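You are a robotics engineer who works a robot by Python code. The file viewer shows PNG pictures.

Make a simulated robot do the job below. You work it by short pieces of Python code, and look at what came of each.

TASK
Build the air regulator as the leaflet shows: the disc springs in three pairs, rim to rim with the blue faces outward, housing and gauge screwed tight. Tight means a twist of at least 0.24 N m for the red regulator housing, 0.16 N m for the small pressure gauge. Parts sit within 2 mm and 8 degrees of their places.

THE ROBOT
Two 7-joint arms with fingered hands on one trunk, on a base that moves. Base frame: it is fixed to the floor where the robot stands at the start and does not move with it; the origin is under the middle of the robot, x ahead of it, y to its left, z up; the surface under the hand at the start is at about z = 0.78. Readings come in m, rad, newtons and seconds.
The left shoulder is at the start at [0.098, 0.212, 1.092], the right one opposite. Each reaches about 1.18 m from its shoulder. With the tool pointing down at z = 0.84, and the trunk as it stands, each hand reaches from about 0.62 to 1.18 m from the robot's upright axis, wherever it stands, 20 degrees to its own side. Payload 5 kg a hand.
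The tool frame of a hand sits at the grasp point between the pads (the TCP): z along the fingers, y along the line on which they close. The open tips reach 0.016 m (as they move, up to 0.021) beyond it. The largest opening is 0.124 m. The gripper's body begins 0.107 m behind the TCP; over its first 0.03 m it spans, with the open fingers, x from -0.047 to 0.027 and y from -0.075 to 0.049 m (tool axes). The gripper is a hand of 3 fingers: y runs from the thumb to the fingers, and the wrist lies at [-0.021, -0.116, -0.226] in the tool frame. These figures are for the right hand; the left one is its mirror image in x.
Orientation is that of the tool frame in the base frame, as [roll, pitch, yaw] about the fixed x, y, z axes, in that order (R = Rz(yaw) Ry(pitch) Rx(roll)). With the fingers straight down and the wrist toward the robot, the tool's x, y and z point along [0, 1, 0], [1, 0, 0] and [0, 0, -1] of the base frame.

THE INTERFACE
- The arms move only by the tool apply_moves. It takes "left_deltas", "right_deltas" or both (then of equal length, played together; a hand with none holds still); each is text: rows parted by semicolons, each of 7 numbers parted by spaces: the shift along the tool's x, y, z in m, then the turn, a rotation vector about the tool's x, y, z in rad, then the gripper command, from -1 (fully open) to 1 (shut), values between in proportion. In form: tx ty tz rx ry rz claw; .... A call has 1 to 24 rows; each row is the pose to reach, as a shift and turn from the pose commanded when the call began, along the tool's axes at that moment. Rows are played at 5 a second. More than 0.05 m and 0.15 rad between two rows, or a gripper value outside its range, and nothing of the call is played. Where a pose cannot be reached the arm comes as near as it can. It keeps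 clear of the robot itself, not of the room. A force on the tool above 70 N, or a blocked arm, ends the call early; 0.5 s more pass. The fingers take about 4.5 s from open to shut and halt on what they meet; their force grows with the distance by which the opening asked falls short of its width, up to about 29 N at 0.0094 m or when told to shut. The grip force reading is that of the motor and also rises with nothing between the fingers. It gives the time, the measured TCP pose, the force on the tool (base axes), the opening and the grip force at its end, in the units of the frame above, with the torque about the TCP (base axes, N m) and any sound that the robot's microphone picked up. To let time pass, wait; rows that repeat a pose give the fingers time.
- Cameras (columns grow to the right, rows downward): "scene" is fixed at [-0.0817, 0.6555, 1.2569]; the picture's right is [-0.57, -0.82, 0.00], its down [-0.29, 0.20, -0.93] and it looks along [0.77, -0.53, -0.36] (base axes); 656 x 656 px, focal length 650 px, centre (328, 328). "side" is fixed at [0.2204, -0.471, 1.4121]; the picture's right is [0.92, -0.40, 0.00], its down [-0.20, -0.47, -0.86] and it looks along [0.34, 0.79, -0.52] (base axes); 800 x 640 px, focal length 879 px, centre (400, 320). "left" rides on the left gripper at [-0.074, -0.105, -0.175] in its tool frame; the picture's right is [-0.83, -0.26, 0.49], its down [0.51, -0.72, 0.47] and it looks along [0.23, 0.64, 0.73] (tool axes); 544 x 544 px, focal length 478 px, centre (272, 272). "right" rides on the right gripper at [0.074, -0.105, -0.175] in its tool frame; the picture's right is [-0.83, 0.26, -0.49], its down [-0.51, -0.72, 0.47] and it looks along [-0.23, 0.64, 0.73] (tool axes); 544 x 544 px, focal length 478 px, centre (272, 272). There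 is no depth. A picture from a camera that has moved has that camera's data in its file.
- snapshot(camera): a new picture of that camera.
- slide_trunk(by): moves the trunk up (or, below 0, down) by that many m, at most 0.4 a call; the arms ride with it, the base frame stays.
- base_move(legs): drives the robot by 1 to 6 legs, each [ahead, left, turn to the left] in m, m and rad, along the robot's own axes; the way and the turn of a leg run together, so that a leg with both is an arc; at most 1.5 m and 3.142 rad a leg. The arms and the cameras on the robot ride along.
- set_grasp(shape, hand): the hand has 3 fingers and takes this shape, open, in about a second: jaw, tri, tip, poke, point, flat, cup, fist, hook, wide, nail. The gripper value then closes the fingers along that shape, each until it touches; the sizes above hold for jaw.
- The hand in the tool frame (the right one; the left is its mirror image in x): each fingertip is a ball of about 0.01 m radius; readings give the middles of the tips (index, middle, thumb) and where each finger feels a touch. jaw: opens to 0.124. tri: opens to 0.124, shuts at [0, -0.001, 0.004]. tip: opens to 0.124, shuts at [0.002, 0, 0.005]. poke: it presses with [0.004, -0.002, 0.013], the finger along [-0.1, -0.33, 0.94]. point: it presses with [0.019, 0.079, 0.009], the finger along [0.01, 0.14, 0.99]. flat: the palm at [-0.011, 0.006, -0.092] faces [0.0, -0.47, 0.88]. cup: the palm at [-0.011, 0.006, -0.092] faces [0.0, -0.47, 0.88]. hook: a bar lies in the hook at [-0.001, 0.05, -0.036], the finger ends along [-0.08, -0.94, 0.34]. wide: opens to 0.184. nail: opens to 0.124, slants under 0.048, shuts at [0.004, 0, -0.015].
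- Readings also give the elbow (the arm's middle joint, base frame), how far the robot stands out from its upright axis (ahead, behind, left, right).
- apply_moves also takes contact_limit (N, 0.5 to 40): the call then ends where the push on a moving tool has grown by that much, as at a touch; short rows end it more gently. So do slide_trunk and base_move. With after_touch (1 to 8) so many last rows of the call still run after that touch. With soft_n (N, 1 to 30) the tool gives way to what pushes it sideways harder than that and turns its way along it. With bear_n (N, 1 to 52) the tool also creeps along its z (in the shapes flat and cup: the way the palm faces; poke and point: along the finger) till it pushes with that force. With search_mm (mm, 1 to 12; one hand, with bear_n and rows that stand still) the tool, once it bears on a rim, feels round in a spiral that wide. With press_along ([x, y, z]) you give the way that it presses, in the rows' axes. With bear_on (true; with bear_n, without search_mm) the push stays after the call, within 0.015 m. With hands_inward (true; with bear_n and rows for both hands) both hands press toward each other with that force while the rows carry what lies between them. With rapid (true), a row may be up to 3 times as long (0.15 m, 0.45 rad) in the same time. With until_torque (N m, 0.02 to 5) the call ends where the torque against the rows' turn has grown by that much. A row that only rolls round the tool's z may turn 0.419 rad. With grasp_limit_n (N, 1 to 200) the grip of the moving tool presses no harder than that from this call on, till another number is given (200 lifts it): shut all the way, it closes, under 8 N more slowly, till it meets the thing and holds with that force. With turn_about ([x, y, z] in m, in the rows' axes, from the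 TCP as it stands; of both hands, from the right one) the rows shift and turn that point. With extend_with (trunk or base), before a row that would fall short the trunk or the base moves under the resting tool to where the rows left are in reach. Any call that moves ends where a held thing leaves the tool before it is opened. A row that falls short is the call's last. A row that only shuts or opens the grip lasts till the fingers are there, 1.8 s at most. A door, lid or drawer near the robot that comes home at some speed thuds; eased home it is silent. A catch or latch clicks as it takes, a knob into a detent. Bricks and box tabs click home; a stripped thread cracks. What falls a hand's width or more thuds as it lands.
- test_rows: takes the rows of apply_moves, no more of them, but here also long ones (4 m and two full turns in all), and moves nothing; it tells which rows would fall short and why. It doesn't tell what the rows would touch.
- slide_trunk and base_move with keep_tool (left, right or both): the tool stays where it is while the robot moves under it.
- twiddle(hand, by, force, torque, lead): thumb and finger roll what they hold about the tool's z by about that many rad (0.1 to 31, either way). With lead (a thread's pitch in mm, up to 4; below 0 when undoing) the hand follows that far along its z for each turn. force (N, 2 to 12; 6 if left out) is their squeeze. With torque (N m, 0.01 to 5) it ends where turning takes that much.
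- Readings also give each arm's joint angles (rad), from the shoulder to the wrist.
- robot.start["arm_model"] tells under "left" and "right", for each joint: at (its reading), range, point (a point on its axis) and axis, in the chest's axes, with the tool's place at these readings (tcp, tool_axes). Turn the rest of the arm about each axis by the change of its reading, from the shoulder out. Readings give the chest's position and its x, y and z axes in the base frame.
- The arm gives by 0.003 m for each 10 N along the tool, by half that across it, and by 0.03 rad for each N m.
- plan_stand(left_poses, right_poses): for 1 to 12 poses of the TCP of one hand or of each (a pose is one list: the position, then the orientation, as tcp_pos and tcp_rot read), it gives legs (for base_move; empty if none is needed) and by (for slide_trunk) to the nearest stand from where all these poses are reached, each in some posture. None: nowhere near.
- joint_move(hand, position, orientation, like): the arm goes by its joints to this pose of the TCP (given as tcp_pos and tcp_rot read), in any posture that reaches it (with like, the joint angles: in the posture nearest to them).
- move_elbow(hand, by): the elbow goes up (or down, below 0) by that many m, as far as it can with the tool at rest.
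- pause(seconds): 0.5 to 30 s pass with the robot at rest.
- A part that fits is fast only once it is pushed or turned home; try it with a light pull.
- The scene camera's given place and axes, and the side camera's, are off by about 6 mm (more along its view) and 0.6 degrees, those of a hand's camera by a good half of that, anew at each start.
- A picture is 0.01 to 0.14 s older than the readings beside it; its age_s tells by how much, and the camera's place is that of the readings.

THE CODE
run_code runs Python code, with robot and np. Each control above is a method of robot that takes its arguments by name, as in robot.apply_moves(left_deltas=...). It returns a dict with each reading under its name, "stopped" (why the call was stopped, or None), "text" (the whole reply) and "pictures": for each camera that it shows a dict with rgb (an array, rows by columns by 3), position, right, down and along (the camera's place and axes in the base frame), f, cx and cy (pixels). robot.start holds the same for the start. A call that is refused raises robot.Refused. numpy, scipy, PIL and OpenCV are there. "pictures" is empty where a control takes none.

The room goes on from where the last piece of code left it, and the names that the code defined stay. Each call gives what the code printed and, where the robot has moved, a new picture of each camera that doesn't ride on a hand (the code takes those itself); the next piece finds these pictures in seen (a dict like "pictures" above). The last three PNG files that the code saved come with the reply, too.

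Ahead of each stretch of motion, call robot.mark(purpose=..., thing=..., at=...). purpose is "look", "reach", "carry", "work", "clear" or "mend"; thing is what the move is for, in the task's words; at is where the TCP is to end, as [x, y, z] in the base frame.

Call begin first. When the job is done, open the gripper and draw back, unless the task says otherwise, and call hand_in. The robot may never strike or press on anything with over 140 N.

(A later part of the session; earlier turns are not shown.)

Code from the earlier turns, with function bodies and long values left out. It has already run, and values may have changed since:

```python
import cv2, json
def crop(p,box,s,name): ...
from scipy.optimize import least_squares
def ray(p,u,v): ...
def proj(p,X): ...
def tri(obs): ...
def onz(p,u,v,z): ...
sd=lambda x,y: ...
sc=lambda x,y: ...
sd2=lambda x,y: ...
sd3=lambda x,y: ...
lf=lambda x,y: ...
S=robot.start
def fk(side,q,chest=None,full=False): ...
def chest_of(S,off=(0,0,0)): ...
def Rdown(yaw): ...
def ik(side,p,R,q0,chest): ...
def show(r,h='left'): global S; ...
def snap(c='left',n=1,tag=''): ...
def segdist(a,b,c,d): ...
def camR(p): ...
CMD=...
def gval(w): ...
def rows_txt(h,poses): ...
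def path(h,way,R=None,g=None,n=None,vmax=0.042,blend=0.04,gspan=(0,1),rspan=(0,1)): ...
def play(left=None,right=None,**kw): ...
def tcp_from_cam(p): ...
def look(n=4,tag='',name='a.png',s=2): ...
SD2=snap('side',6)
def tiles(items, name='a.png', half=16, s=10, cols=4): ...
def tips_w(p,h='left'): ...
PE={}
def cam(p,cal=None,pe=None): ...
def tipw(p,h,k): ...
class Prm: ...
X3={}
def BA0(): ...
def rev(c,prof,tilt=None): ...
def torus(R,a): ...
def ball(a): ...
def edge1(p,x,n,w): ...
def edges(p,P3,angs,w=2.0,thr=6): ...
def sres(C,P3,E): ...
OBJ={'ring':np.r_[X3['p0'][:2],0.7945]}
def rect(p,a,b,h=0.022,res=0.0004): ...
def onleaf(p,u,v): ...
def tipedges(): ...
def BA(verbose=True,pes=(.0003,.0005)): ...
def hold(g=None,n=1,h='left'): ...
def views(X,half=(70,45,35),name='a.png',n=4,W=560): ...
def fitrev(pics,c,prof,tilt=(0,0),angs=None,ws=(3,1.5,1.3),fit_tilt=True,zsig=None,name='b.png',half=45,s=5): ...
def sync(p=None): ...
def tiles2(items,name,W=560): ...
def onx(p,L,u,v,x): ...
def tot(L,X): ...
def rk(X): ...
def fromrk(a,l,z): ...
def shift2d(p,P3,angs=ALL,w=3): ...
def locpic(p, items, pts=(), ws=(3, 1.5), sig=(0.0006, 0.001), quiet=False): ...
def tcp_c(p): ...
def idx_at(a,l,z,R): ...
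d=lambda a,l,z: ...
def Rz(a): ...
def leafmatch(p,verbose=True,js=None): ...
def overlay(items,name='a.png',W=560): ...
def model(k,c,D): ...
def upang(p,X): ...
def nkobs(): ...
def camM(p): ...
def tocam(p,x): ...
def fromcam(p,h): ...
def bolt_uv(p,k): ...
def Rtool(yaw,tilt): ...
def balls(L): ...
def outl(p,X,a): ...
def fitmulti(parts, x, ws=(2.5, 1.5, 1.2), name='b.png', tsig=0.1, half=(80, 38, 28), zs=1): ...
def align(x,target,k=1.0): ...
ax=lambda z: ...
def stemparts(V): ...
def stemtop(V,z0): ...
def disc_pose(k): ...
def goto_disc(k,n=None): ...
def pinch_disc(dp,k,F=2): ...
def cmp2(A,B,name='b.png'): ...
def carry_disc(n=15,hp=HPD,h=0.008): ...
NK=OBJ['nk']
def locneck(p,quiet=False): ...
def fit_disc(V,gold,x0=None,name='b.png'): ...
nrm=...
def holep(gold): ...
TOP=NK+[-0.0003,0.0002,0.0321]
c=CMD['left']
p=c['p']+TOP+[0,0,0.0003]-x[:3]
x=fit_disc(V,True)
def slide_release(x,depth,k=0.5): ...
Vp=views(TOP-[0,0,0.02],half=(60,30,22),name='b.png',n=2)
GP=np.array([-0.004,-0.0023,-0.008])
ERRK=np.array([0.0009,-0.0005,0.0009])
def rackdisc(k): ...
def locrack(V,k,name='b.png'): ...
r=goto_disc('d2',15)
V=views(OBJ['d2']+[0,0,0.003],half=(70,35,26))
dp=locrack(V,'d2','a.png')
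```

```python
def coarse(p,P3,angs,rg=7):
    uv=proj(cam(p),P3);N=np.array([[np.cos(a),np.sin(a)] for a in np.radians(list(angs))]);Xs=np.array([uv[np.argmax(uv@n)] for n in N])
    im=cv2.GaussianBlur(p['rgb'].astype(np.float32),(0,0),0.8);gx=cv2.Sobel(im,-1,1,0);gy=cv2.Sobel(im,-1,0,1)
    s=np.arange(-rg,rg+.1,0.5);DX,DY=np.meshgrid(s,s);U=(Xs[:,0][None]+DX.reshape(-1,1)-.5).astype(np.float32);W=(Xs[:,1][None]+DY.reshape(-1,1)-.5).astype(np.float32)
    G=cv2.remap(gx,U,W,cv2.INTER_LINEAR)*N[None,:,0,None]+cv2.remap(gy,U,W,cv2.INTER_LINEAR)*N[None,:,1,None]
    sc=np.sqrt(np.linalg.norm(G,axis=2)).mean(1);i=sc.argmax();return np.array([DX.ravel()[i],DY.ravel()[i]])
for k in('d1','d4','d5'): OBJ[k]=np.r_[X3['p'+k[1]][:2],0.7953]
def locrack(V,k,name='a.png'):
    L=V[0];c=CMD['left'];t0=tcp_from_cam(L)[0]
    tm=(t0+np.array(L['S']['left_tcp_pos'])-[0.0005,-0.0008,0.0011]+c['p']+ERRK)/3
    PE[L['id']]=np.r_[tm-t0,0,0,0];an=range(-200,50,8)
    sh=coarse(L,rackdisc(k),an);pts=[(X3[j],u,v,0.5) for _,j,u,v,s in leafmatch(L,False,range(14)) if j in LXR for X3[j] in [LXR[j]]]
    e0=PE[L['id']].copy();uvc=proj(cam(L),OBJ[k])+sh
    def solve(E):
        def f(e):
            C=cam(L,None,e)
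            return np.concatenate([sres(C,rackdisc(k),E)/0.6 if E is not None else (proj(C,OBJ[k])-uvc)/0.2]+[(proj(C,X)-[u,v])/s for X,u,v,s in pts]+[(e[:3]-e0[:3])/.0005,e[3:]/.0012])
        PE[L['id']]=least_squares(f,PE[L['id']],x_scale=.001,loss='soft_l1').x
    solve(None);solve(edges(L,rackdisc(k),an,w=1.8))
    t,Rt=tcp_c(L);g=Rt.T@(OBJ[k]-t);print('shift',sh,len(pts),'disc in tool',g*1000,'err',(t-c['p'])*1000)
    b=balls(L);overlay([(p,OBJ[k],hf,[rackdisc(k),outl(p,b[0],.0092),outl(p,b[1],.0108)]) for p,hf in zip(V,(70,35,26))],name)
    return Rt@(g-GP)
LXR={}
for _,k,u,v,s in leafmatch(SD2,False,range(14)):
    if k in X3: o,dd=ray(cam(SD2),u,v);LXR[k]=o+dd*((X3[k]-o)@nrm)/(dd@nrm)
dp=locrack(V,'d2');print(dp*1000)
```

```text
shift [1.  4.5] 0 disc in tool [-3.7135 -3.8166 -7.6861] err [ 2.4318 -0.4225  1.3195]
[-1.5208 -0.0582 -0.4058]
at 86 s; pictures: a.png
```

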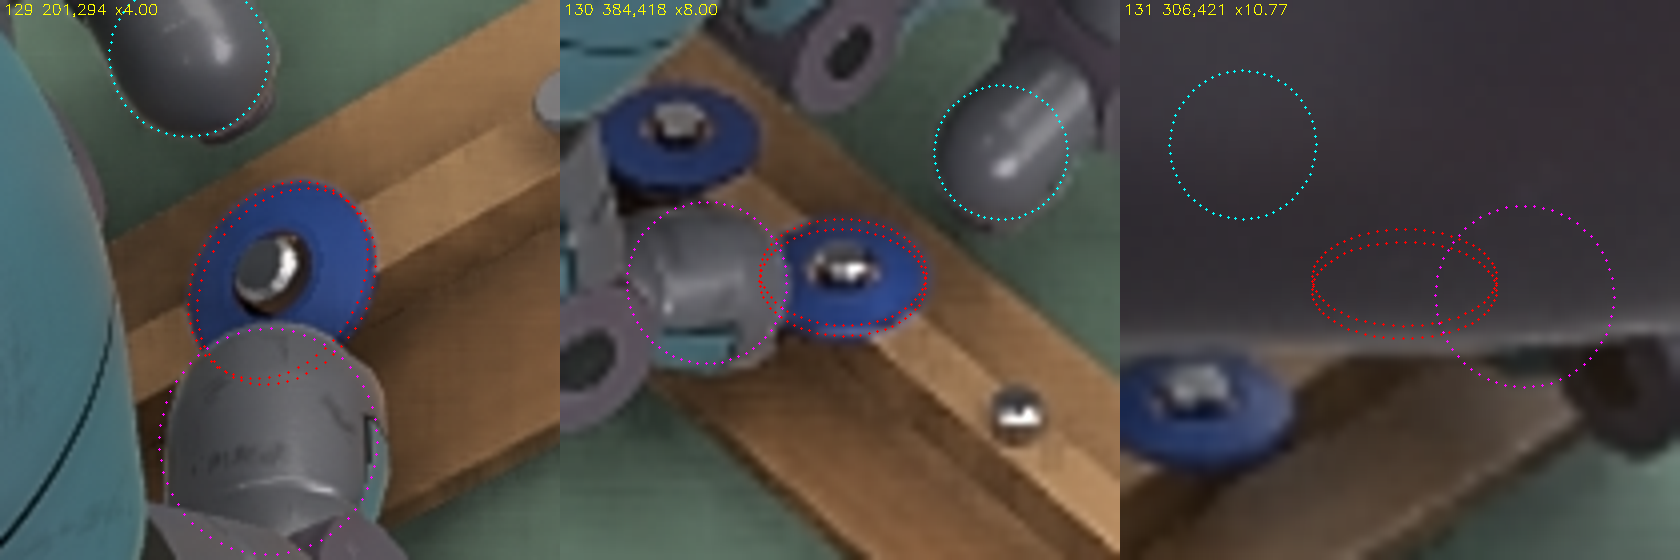

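```python
def pick(k,dp):
    global V,Vp
    r,ok=pinch_disc(dp,k)
    Vp=views(OBJ[k]+[0,0,0.003],half=(60,30,22),name='b.png',n=2)
    if ok:
        robot.mark(purpose='carry',thing='disc spring',at=[0.626,0.006,0.845])
        p=CMD['left']['p'];R=CMD['left']['R']
        r=play(left=[(p+[0,0,z],R,1.0) for z in(0.0007,0.002,0.004,0.0065,0.009,0.011,0.012)])
        V=views(OBJ[k]+[0,0,0.012],half=(60,30,22))
        if r['stopped']: sync(V[0])
    return r
r=pick('d2',dp+[0,0,-0.0003])
```

```text
t 87.9 stop: None |pos [0.5463, 0.2238, 0.7856] rot [3.079, 0.0, 1.801] F [0.1, 0.3, 3.0] M [0.03, -0.06, 0.0] w 0.0156 gf 1.9
   cmd [0.5454 0.2241 0.7844] tips [-0.0048, 0.016, -0.0136] [-0.0021, -0.0206, -0.0168] {'left_touch': [[-0.0038, 0.009, -0.0081], None, [-0.004, -0.0126, -0.0101]], "left joints allow a turn about the tool's z of": [0.698, -1.745]}
pic 132 tcp(cam) [0.5453 0.2227 0.7849] [ 3.0813 -0.0005  1.7992]
t 89.6 stop: None |pos [0.5471, 0.2221, 0.7972] rot [3.081, 0.0, 1.8] F [-0.3, 0.6, -0.8] M [0.0, 0.02, -0.03] w 0.0132 gf 2.0
   cmd [0.5454 0.2241 0.7964] tips [-0.0048, 0.016, -0.0136] [-0.0028, -0.0189, -0.0162] {'left_touch': [[-0.003, 0.0097, -0.0078], None, [-0.005, -0.0137, -0.0068]], "left joints allow a turn about the tool's z of": [0.873, -1.745]}
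pic 135 tcp(cam) [0.547  0.2219 0.7965] [3.0813 0.001  1.7999]
at 90 s; pictures: scene, side, b.png, a.png
```

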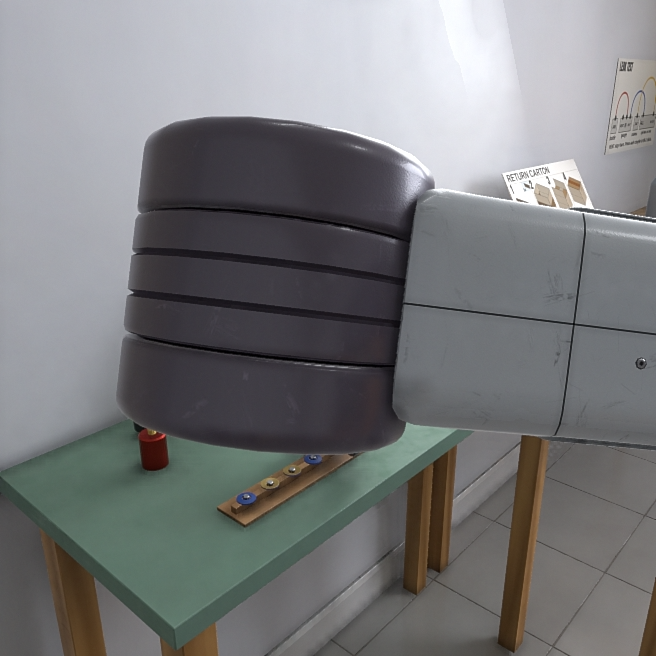

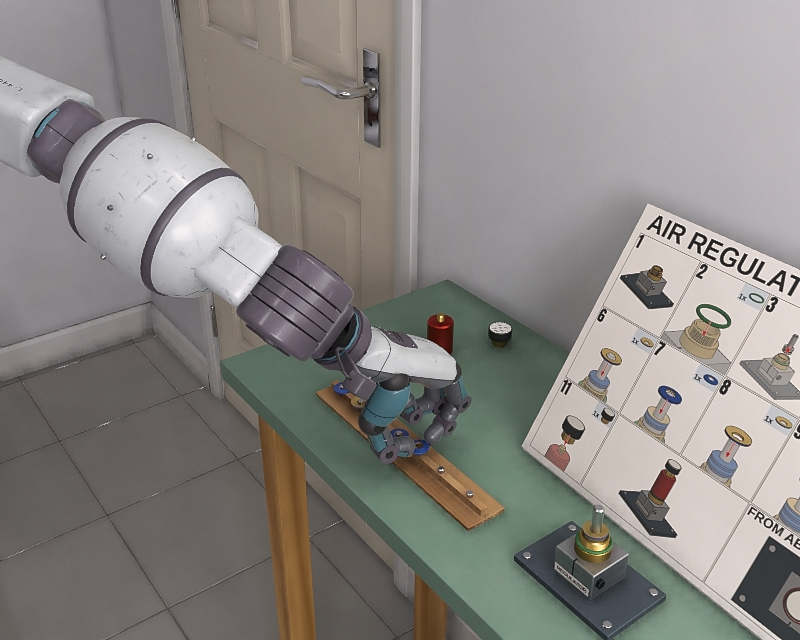

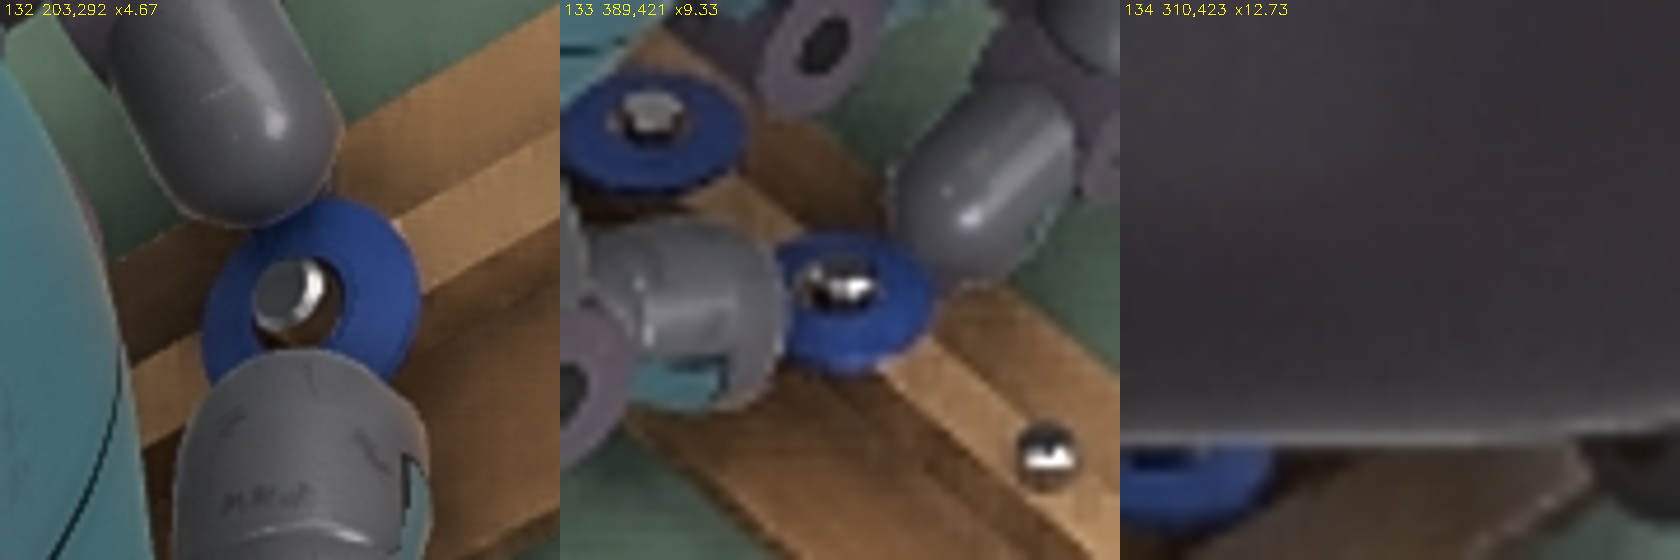

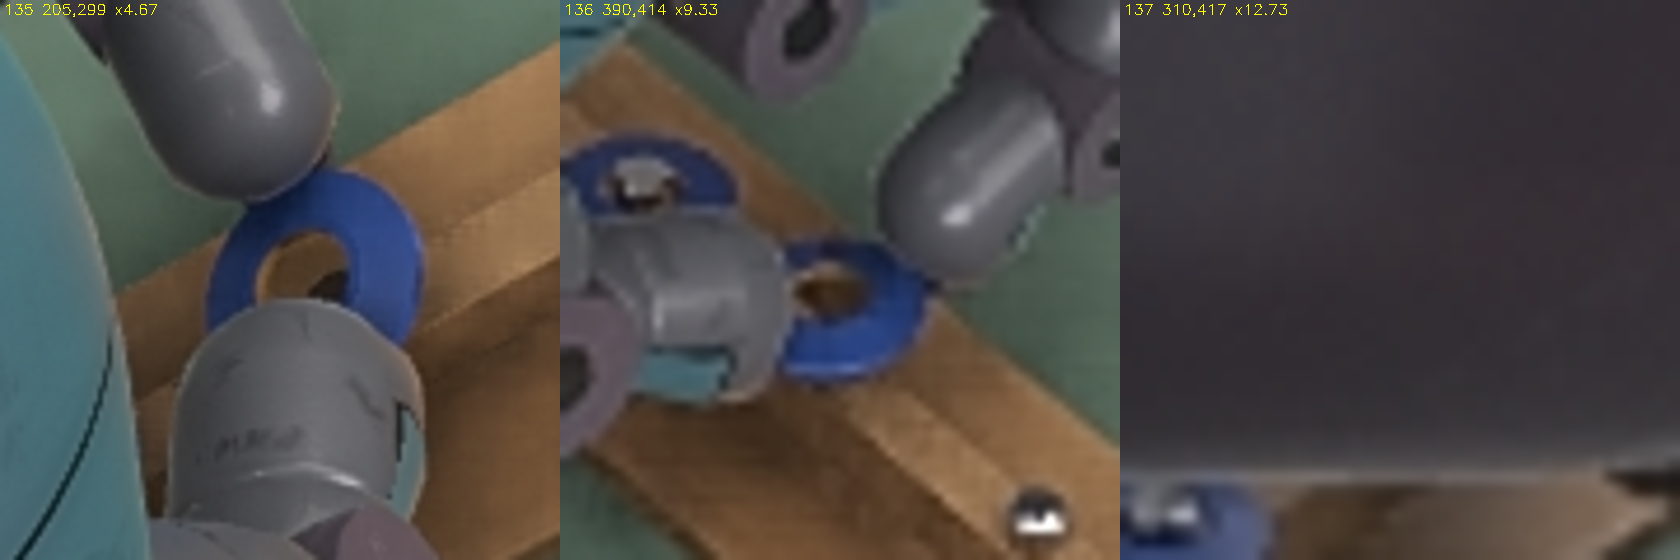

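```python
ERRN=np.array([0.0011,-0.0004,0.0]);Vp=V
r=carry_disc(16,np.array([-0.004,-0.0022,-0.0066]),0.007)
V=views(TOP,half=(60,30,22));locneck(V[0]);x=fit_disc(V,False);cmp2(Vp[0],V[0],'c.png')
```

```text
t 93.1 stop: None |pos [0.6277, 0.0045, 0.873] rot [3.084, -0.001, 1.101] F [0.3, 0.4, -0.2] M [0.02, 0.04, 0.0] w 0.0132 gf 2.3
   cmd [0.6257 0.0062 0.8715] tips [-0.0048, 0.016, -0.0136] [-0.0028, -0.0189, -0.0162] {'left_touch': [[-0.0034, 0.0087, -0.0073], None, [-0.0054, -0.0128, -0.0063]], "left joints allow a turn about the tool's z of": [1.571, -1.222]}
pic 138 tcp(cam) [0.6275 0.0054 0.871 ] [ 3.0841 -0.0001  1.1003]
pose corr 138 [-0.1435  0.6664  0.1647  0.1758  0.5861 -0.8994] med 0.17
disc-top [0.1831 0.0136 7.327 ] tilt [-3.9071 -0.0025] in tool [-4.2867 -2.4615 -7.3053] n [20, 15, 21, 24] med 0.26 err [ 1.6648 -0.2609 -0.3704]
at 93 s; pictures: scene, side, a.png, b.png, c.png
```

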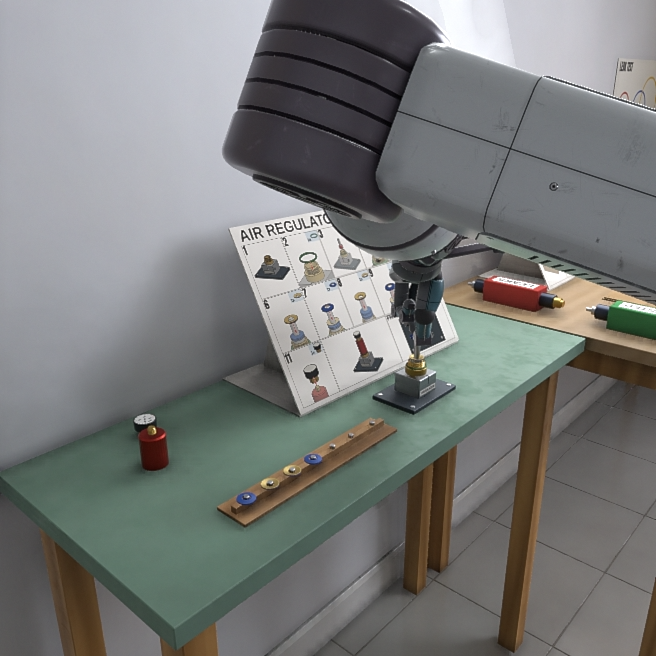

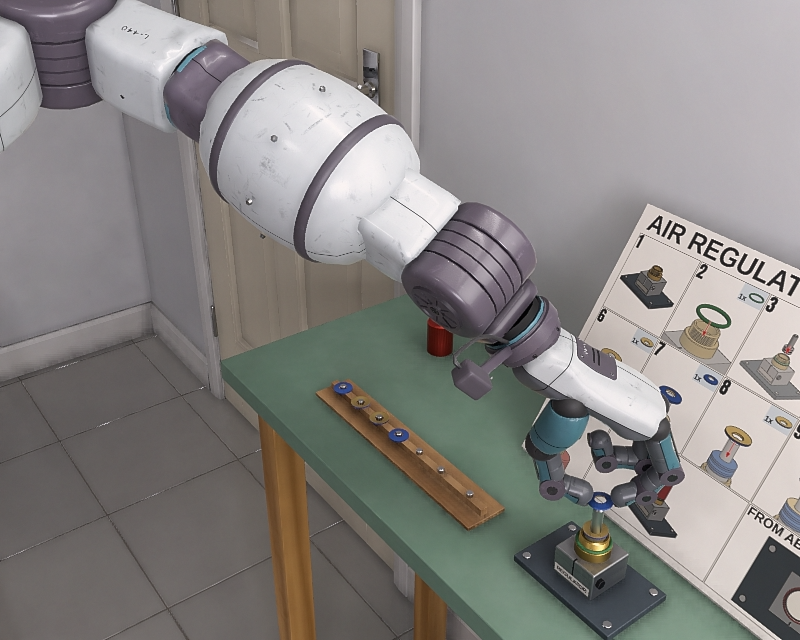

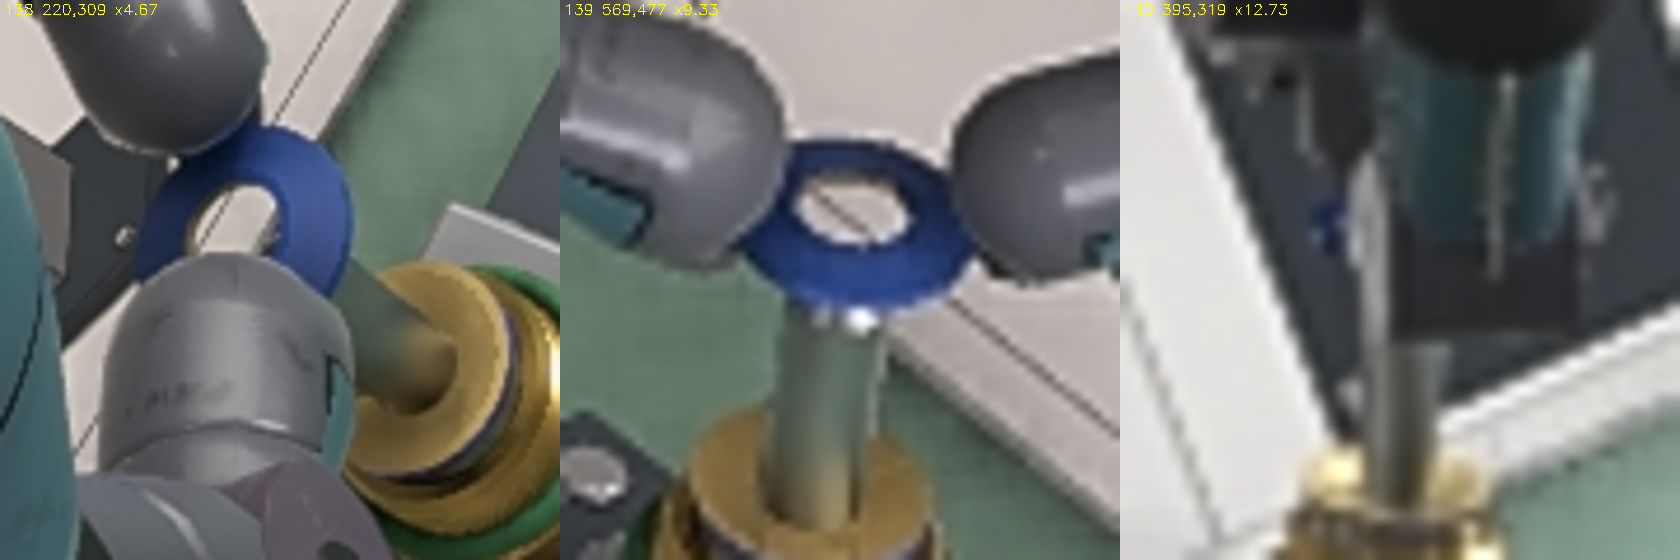

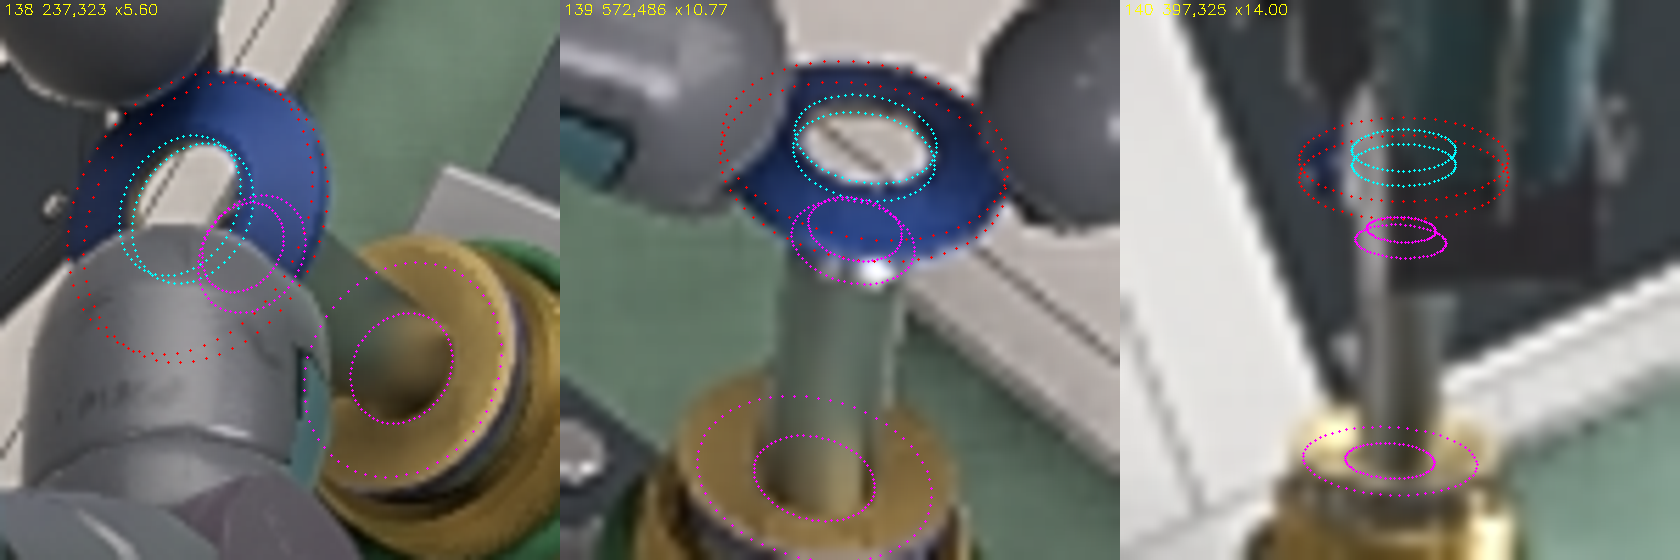

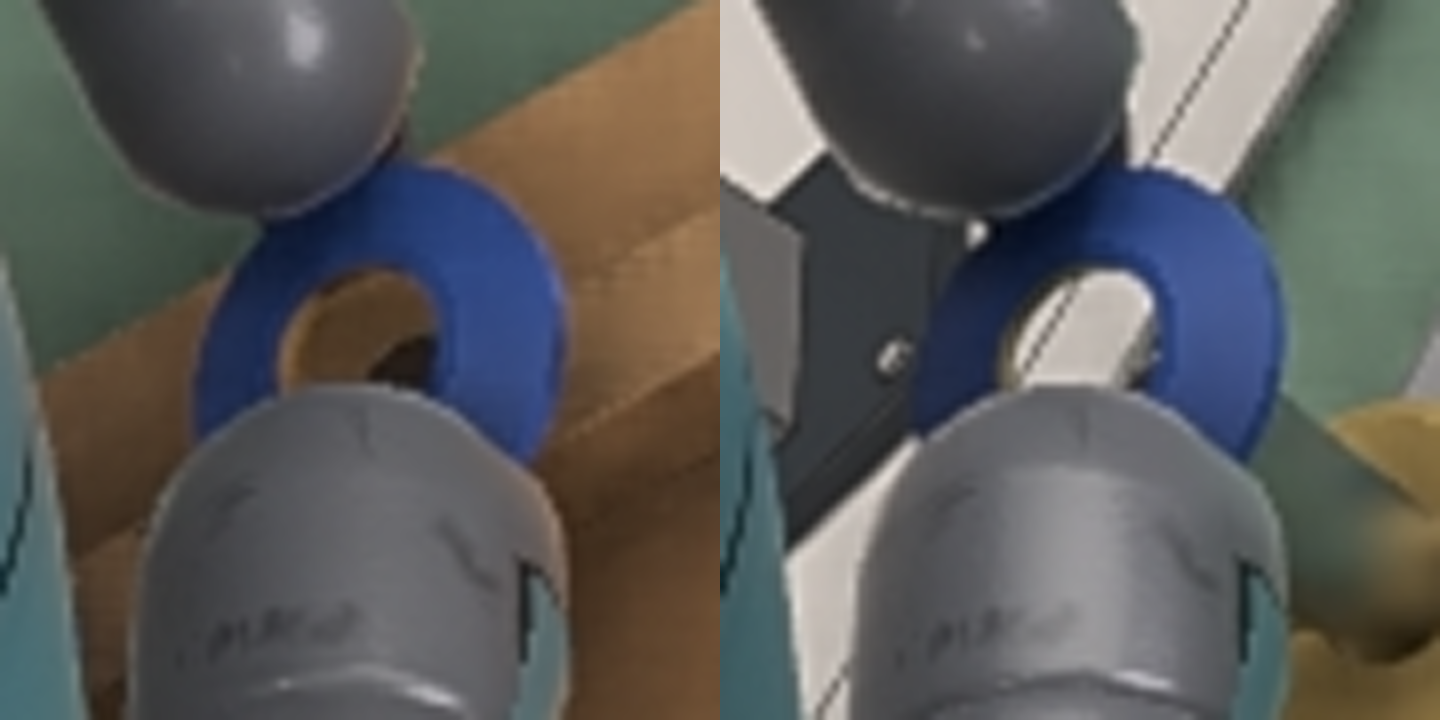

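```python
def put(x,depth):
    global V,Vp
    c=CMD['left'];off=TOP-x[:3];p=c['p']+[off[0],off[1],off[2]];R=c['R']
    h=-off[2];zs=[h-0.0015,0.0025,-0.0005,-0.004]
    rest=depth-0.004;m=int(np.ceil(rest/0.005))+1
    zs+=[-0.004-rest*np.sin(np.pi/2*k/m) for k in range(1,m+1)]
    robot.mark(purpose='carry',thing='disc spring',at=list(p-[0,0,depth]))
    r=play(left=[(p+[0,0,z],R,1.0) for z in zs])
    Vp=views(TOP-[0,0,0.017],half=(60,30,22),name='b.png',n=2)
    t=r.get('left_touch')
    if r['stopped'] is None and t and t[0] and t[2] and min(t[0][2],t[2][2])>-0.0115:
        robot.mark(purpose='clear',thing='disc spring',at=list(CMD['left']['p']))
        r=play(left=hold(gval(0.027),1))
        V=views(TOP-[0,0,0.017],half=(60,30,22))
    else:
        print('NOT RELEASED')
        if r['stopped']: sync(Vp[0])
    return r
r=put(x,0.0200)
```

```text
t 95.0 stop: None |pos [0.6268, 0.0044, 0.8455] rot [3.084, -0.001, 1.101] F [-0.2, 0.2, -0.2] M [-0.02, 0.01, -0.01] w 0.0132 gf 1.8
   cmd [0.6255 0.0062 0.8442] tips [-0.0048, 0.016, -0.0136] [-0.0028, -0.0189, -0.0162] {'left_touch': [[-0.0028, 0.0077, -0.0072], None, [-0.0051, -0.0123, -0.007]], "left joints allow a turn about the tool's z of": [1.571, -1.222]}
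pic 141 tcp(cam) [0.6265 0.005  0.8443] [3.084  0.0002 1.1003]
t 96.3 stop: None |pos [0.6267, 0.0043, 0.8455] rot [3.084, -0.001, 1.101] F [-0.8, 0.0, 0.2] M [-0.01, -0.01, 0.0] w 0.0256 gf 0.1
   cmd [0.6255 0.0062 0.8442] tips [-0.0038, 0.0234, -0.0145] [-0.0032, -0.024, -0.0158] {'left_mean force': [0.07, 0.26, 0.12], 'right_mean force': [0.03, -0.08, 0.14], "left joints allow a turn about the tool's z of": [1.571, -1.222]}
pic 144 tcp(cam) [0.6264 0.005  0.8444] [3.084  0.0006 1.1006]
at 96 s; pictures: scene, side, b.png, a.png
```

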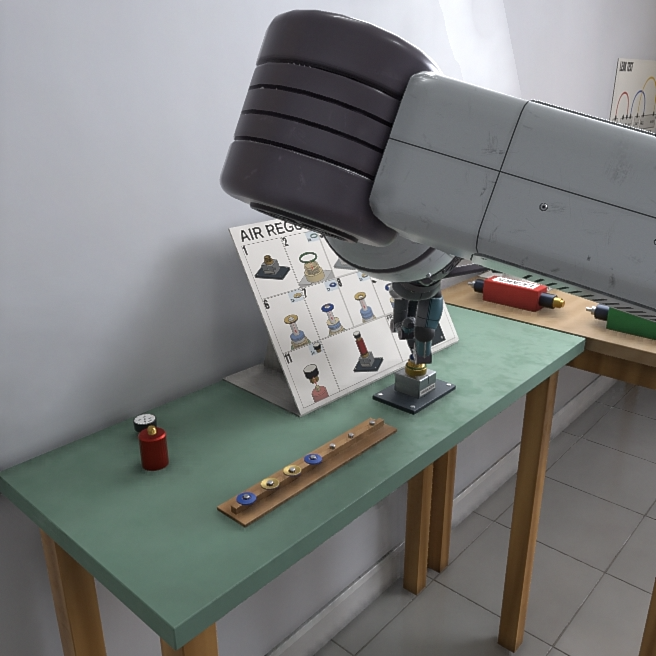

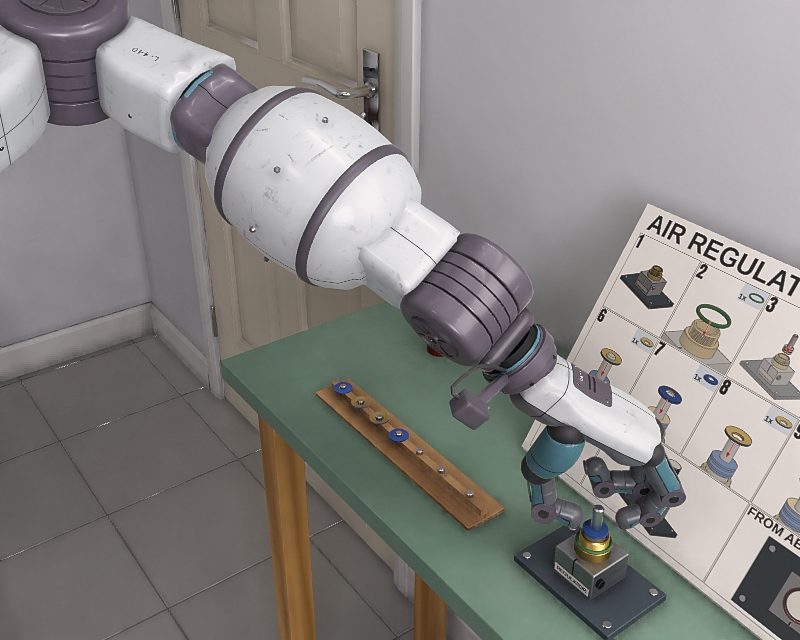

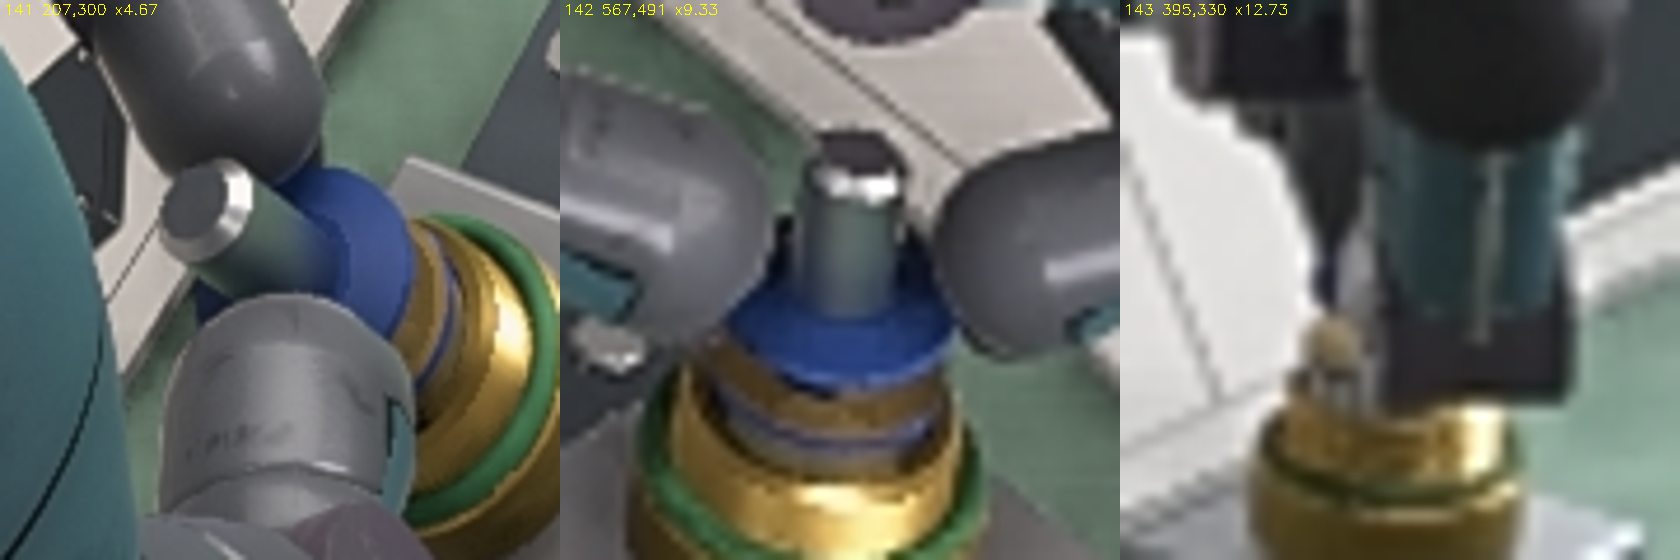

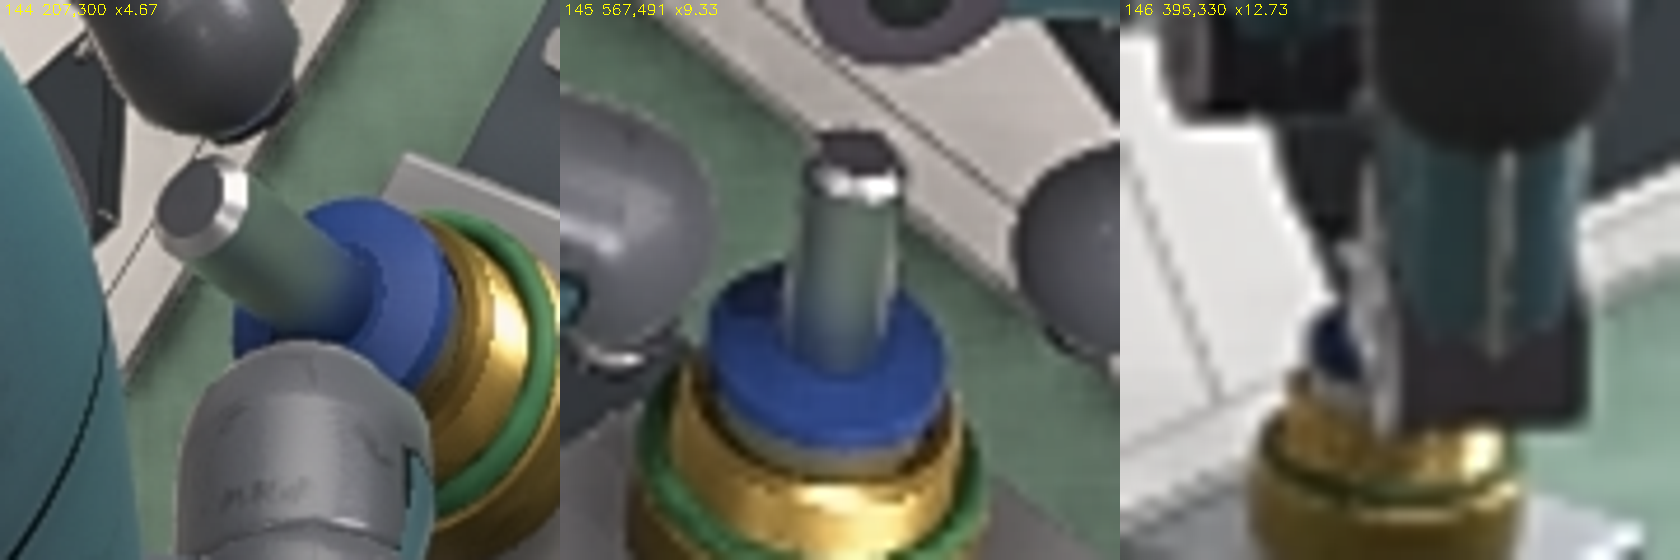

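```python
ERRK=np.array([0.0016,-0.0006,0.0011])
for k in('d3','d6'): OBJ[k]=OBJ[k]-[0,0,0.0003]
r=goto_disc('d4',17)
V=views(OBJ['d4']+[0,0,0.003],half=(70,35,26));dp=locrack(V,'d4');print(dp*1000,S['left_elbow'])
```

```text
t 100.1 stop: None |pos [0.5301, 0.296, 0.7873] rot [3.082, 0.005, 1.799] F [0.9, -0.5, 0.0] M [0.0, 0.0, 0.0] w 0.0265 gf 0.1
   cmd [0.5289 0.2979 0.7864] tips [-0.0038, 0.0234, -0.0145] [-0.0032, -0.024, -0.0158] {"left joints allow a turn about the tool's z of": [3.84, -1.92]}
pic 147 tcp(cam) [0.5311 0.2957 0.7865] [3.0837 0.0054 1.7988]
shift [0.5 2.5] 0 disc in tool [-2.961  -2.8308 -8.0692] err [ 2.362  -1.5393  1.0424]
[-0.7547  0.8919  0.0321] [0.0851, 0.561, 1.1512]
at 100 s; pictures: scene, side, a.png
```

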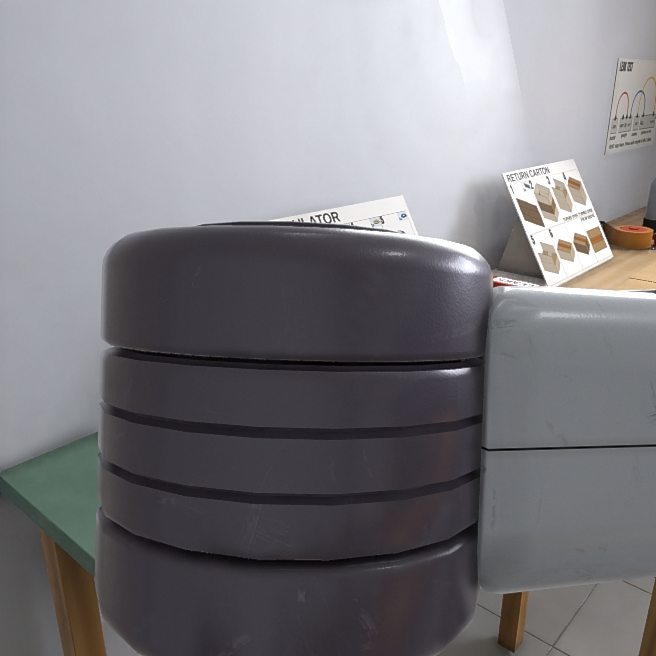

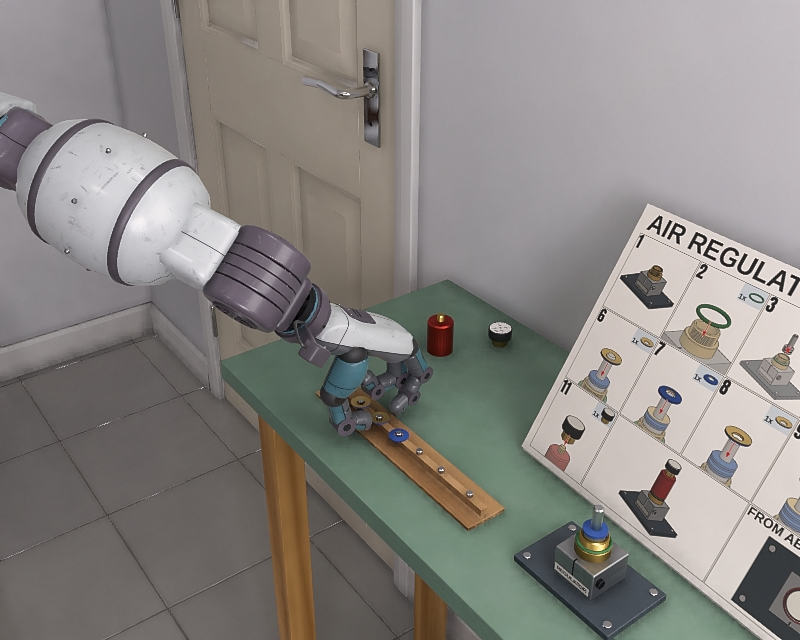

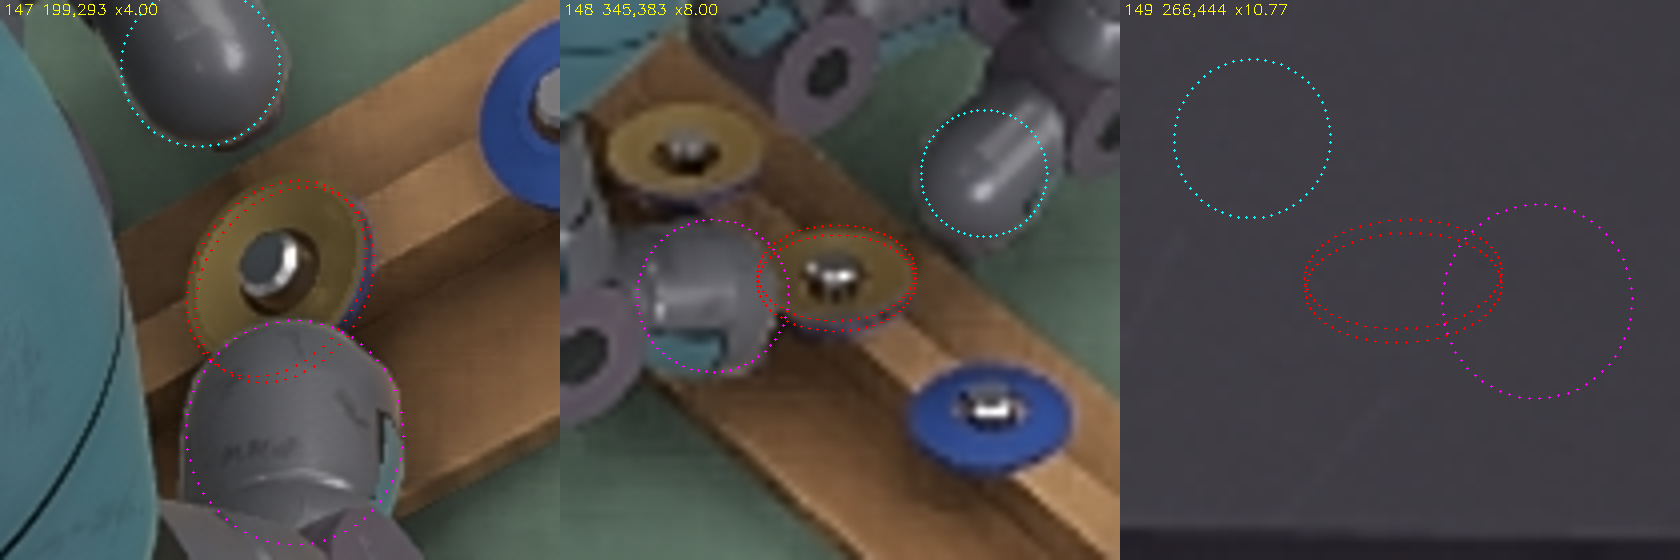

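```python
r=pick('d4',dp*0.8+[0,0,-0.0001])
```

```text
t 101.5 stop: None |pos [0.5307, 0.2957, 0.7879] rot [3.082, 0.005, 1.799] F [-0.5, 0.3, 1.4] M [0.03, 0.01, 0.01] w 0.0148 gf 2.0
   cmd [0.5283 0.2986 0.7863] tips [-0.0054, 0.0153, -0.0141] [-0.0031, -0.0215, -0.0164] {'left_touch': [[-0.0033, 0.009, -0.0067], None, [-0.0037, -0.0145, -0.0083]], "left joints allow a turn about the tool's z of": [3.84, -1.92]}
pic 150 tcp(cam) [0.5303 0.2971 0.7871] [3.0832 0.0055 1.7988]
t 103.4 stop: None |pos [0.5293, 0.297, 0.8009] rot [3.082, 0.005, 1.799] F [-0.3, 0.0, 0.7] M [0.01, 0.02, 0.03] w 0.0117 gf 1.8
   cmd [0.5283 0.2986 0.7983] tips [-0.0054, 0.0153, -0.0141] [-0.0026, -0.02, -0.0156] {'left_touch': [[-0.0026, 0.0076, -0.006], None, [-0.0038, -0.0137, -0.0073]], "left joints allow a turn about the tool's z of": [3.84, -1.92]}
pic 153 tcp(cam) [0.529  0.2982 0.7992] [3.0835 0.0055 1.7987]
at 103 s; pictures: scene, side, b.png, a.png
```

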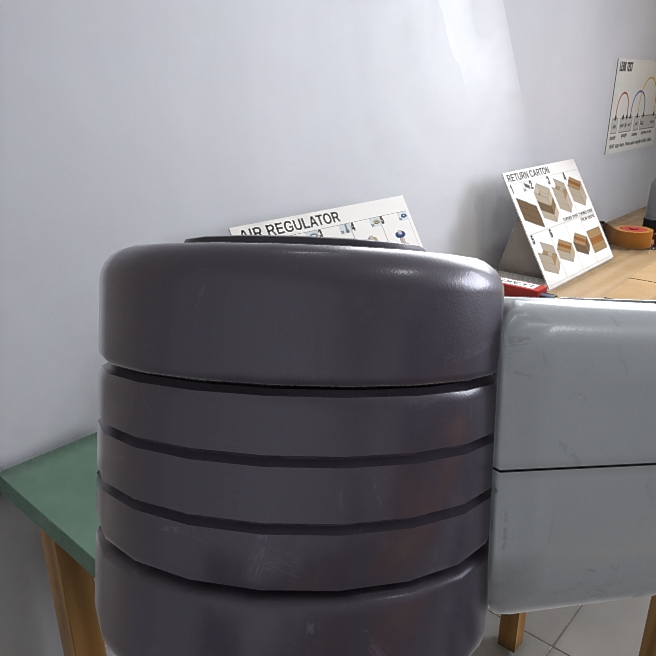

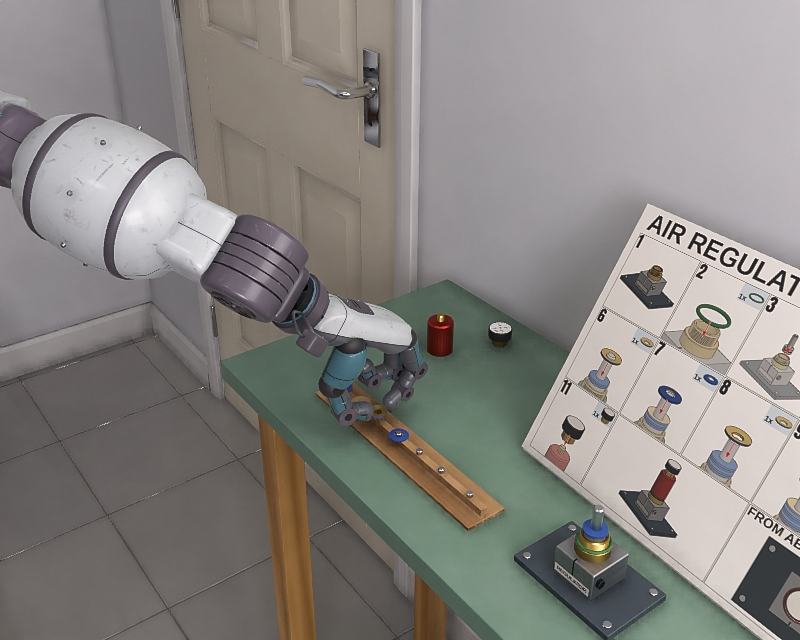

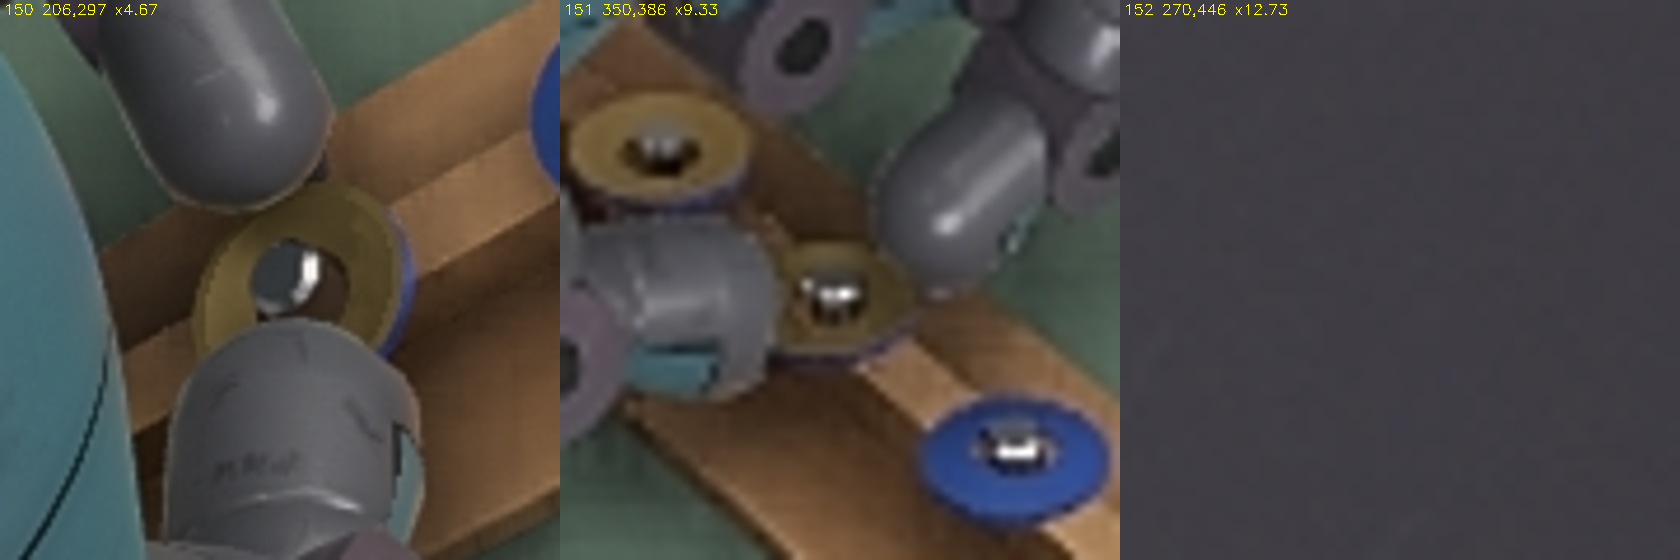

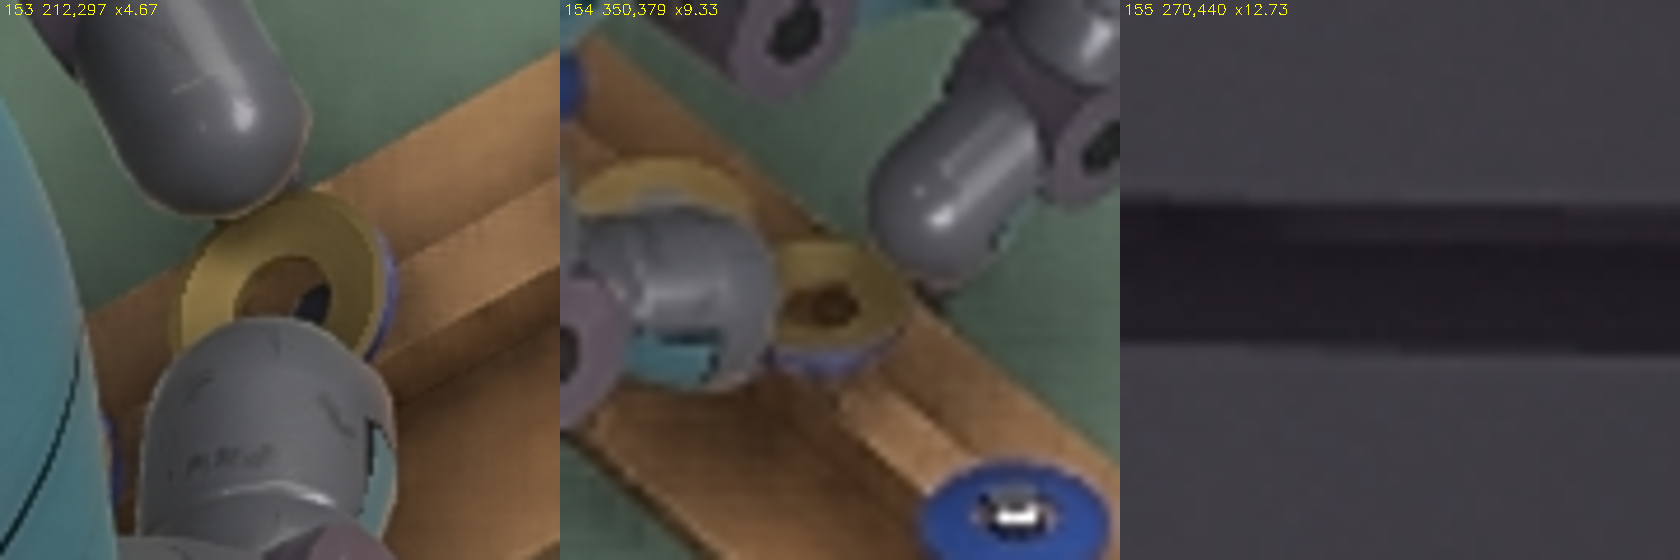

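```python
ERRN=np.array([0.0014,-0.0003,-0.0001]);Vp=V
r=carry_disc(18,np.array([-0.0038,-0.0028,-0.007]),0.007)
V=views(TOP,half=(60,30,22));locneck(V[0]);x=fit_disc(V,True)
```

```text
t 107.4 stop: None |pos [0.6285, 0.0052, 0.8728] rot [3.078, 0.0, 1.097] F [-0.3, 0.5, 0.0] M [0.05, -0.03, -0.01] w 0.0117 gf 2.1
   cmd [0.6258 0.0057 0.8712] tips [-0.0054, 0.0153, -0.0141] [-0.0026, -0.02, -0.0156] {'left_touch': [[-0.0015, 0.008, -0.0057], None, [-0.0035, -0.0126, -0.0075]], "left joints allow a turn about the tool's z of": [1.571, -1.222]}
pic 156 tcp(cam) [0.6269 0.0059 0.8721] [ 3.0799 -0.0014  1.0978]
pose corr 156 [ 0.691  -0.1223 -0.241  -2.7898  2.7347  1.0691] med 0.31
disc-top [0.0265 0.123  7.6936] tilt [0.2199 1.0437] in tool [-3.7522 -2.6786 -7.3438] n [20, 17, 21, 24] med 0.29 err [ 1.313  -0.1957  0.2359]
at 107 s; pictures: scene, side, a.png, b.png
```

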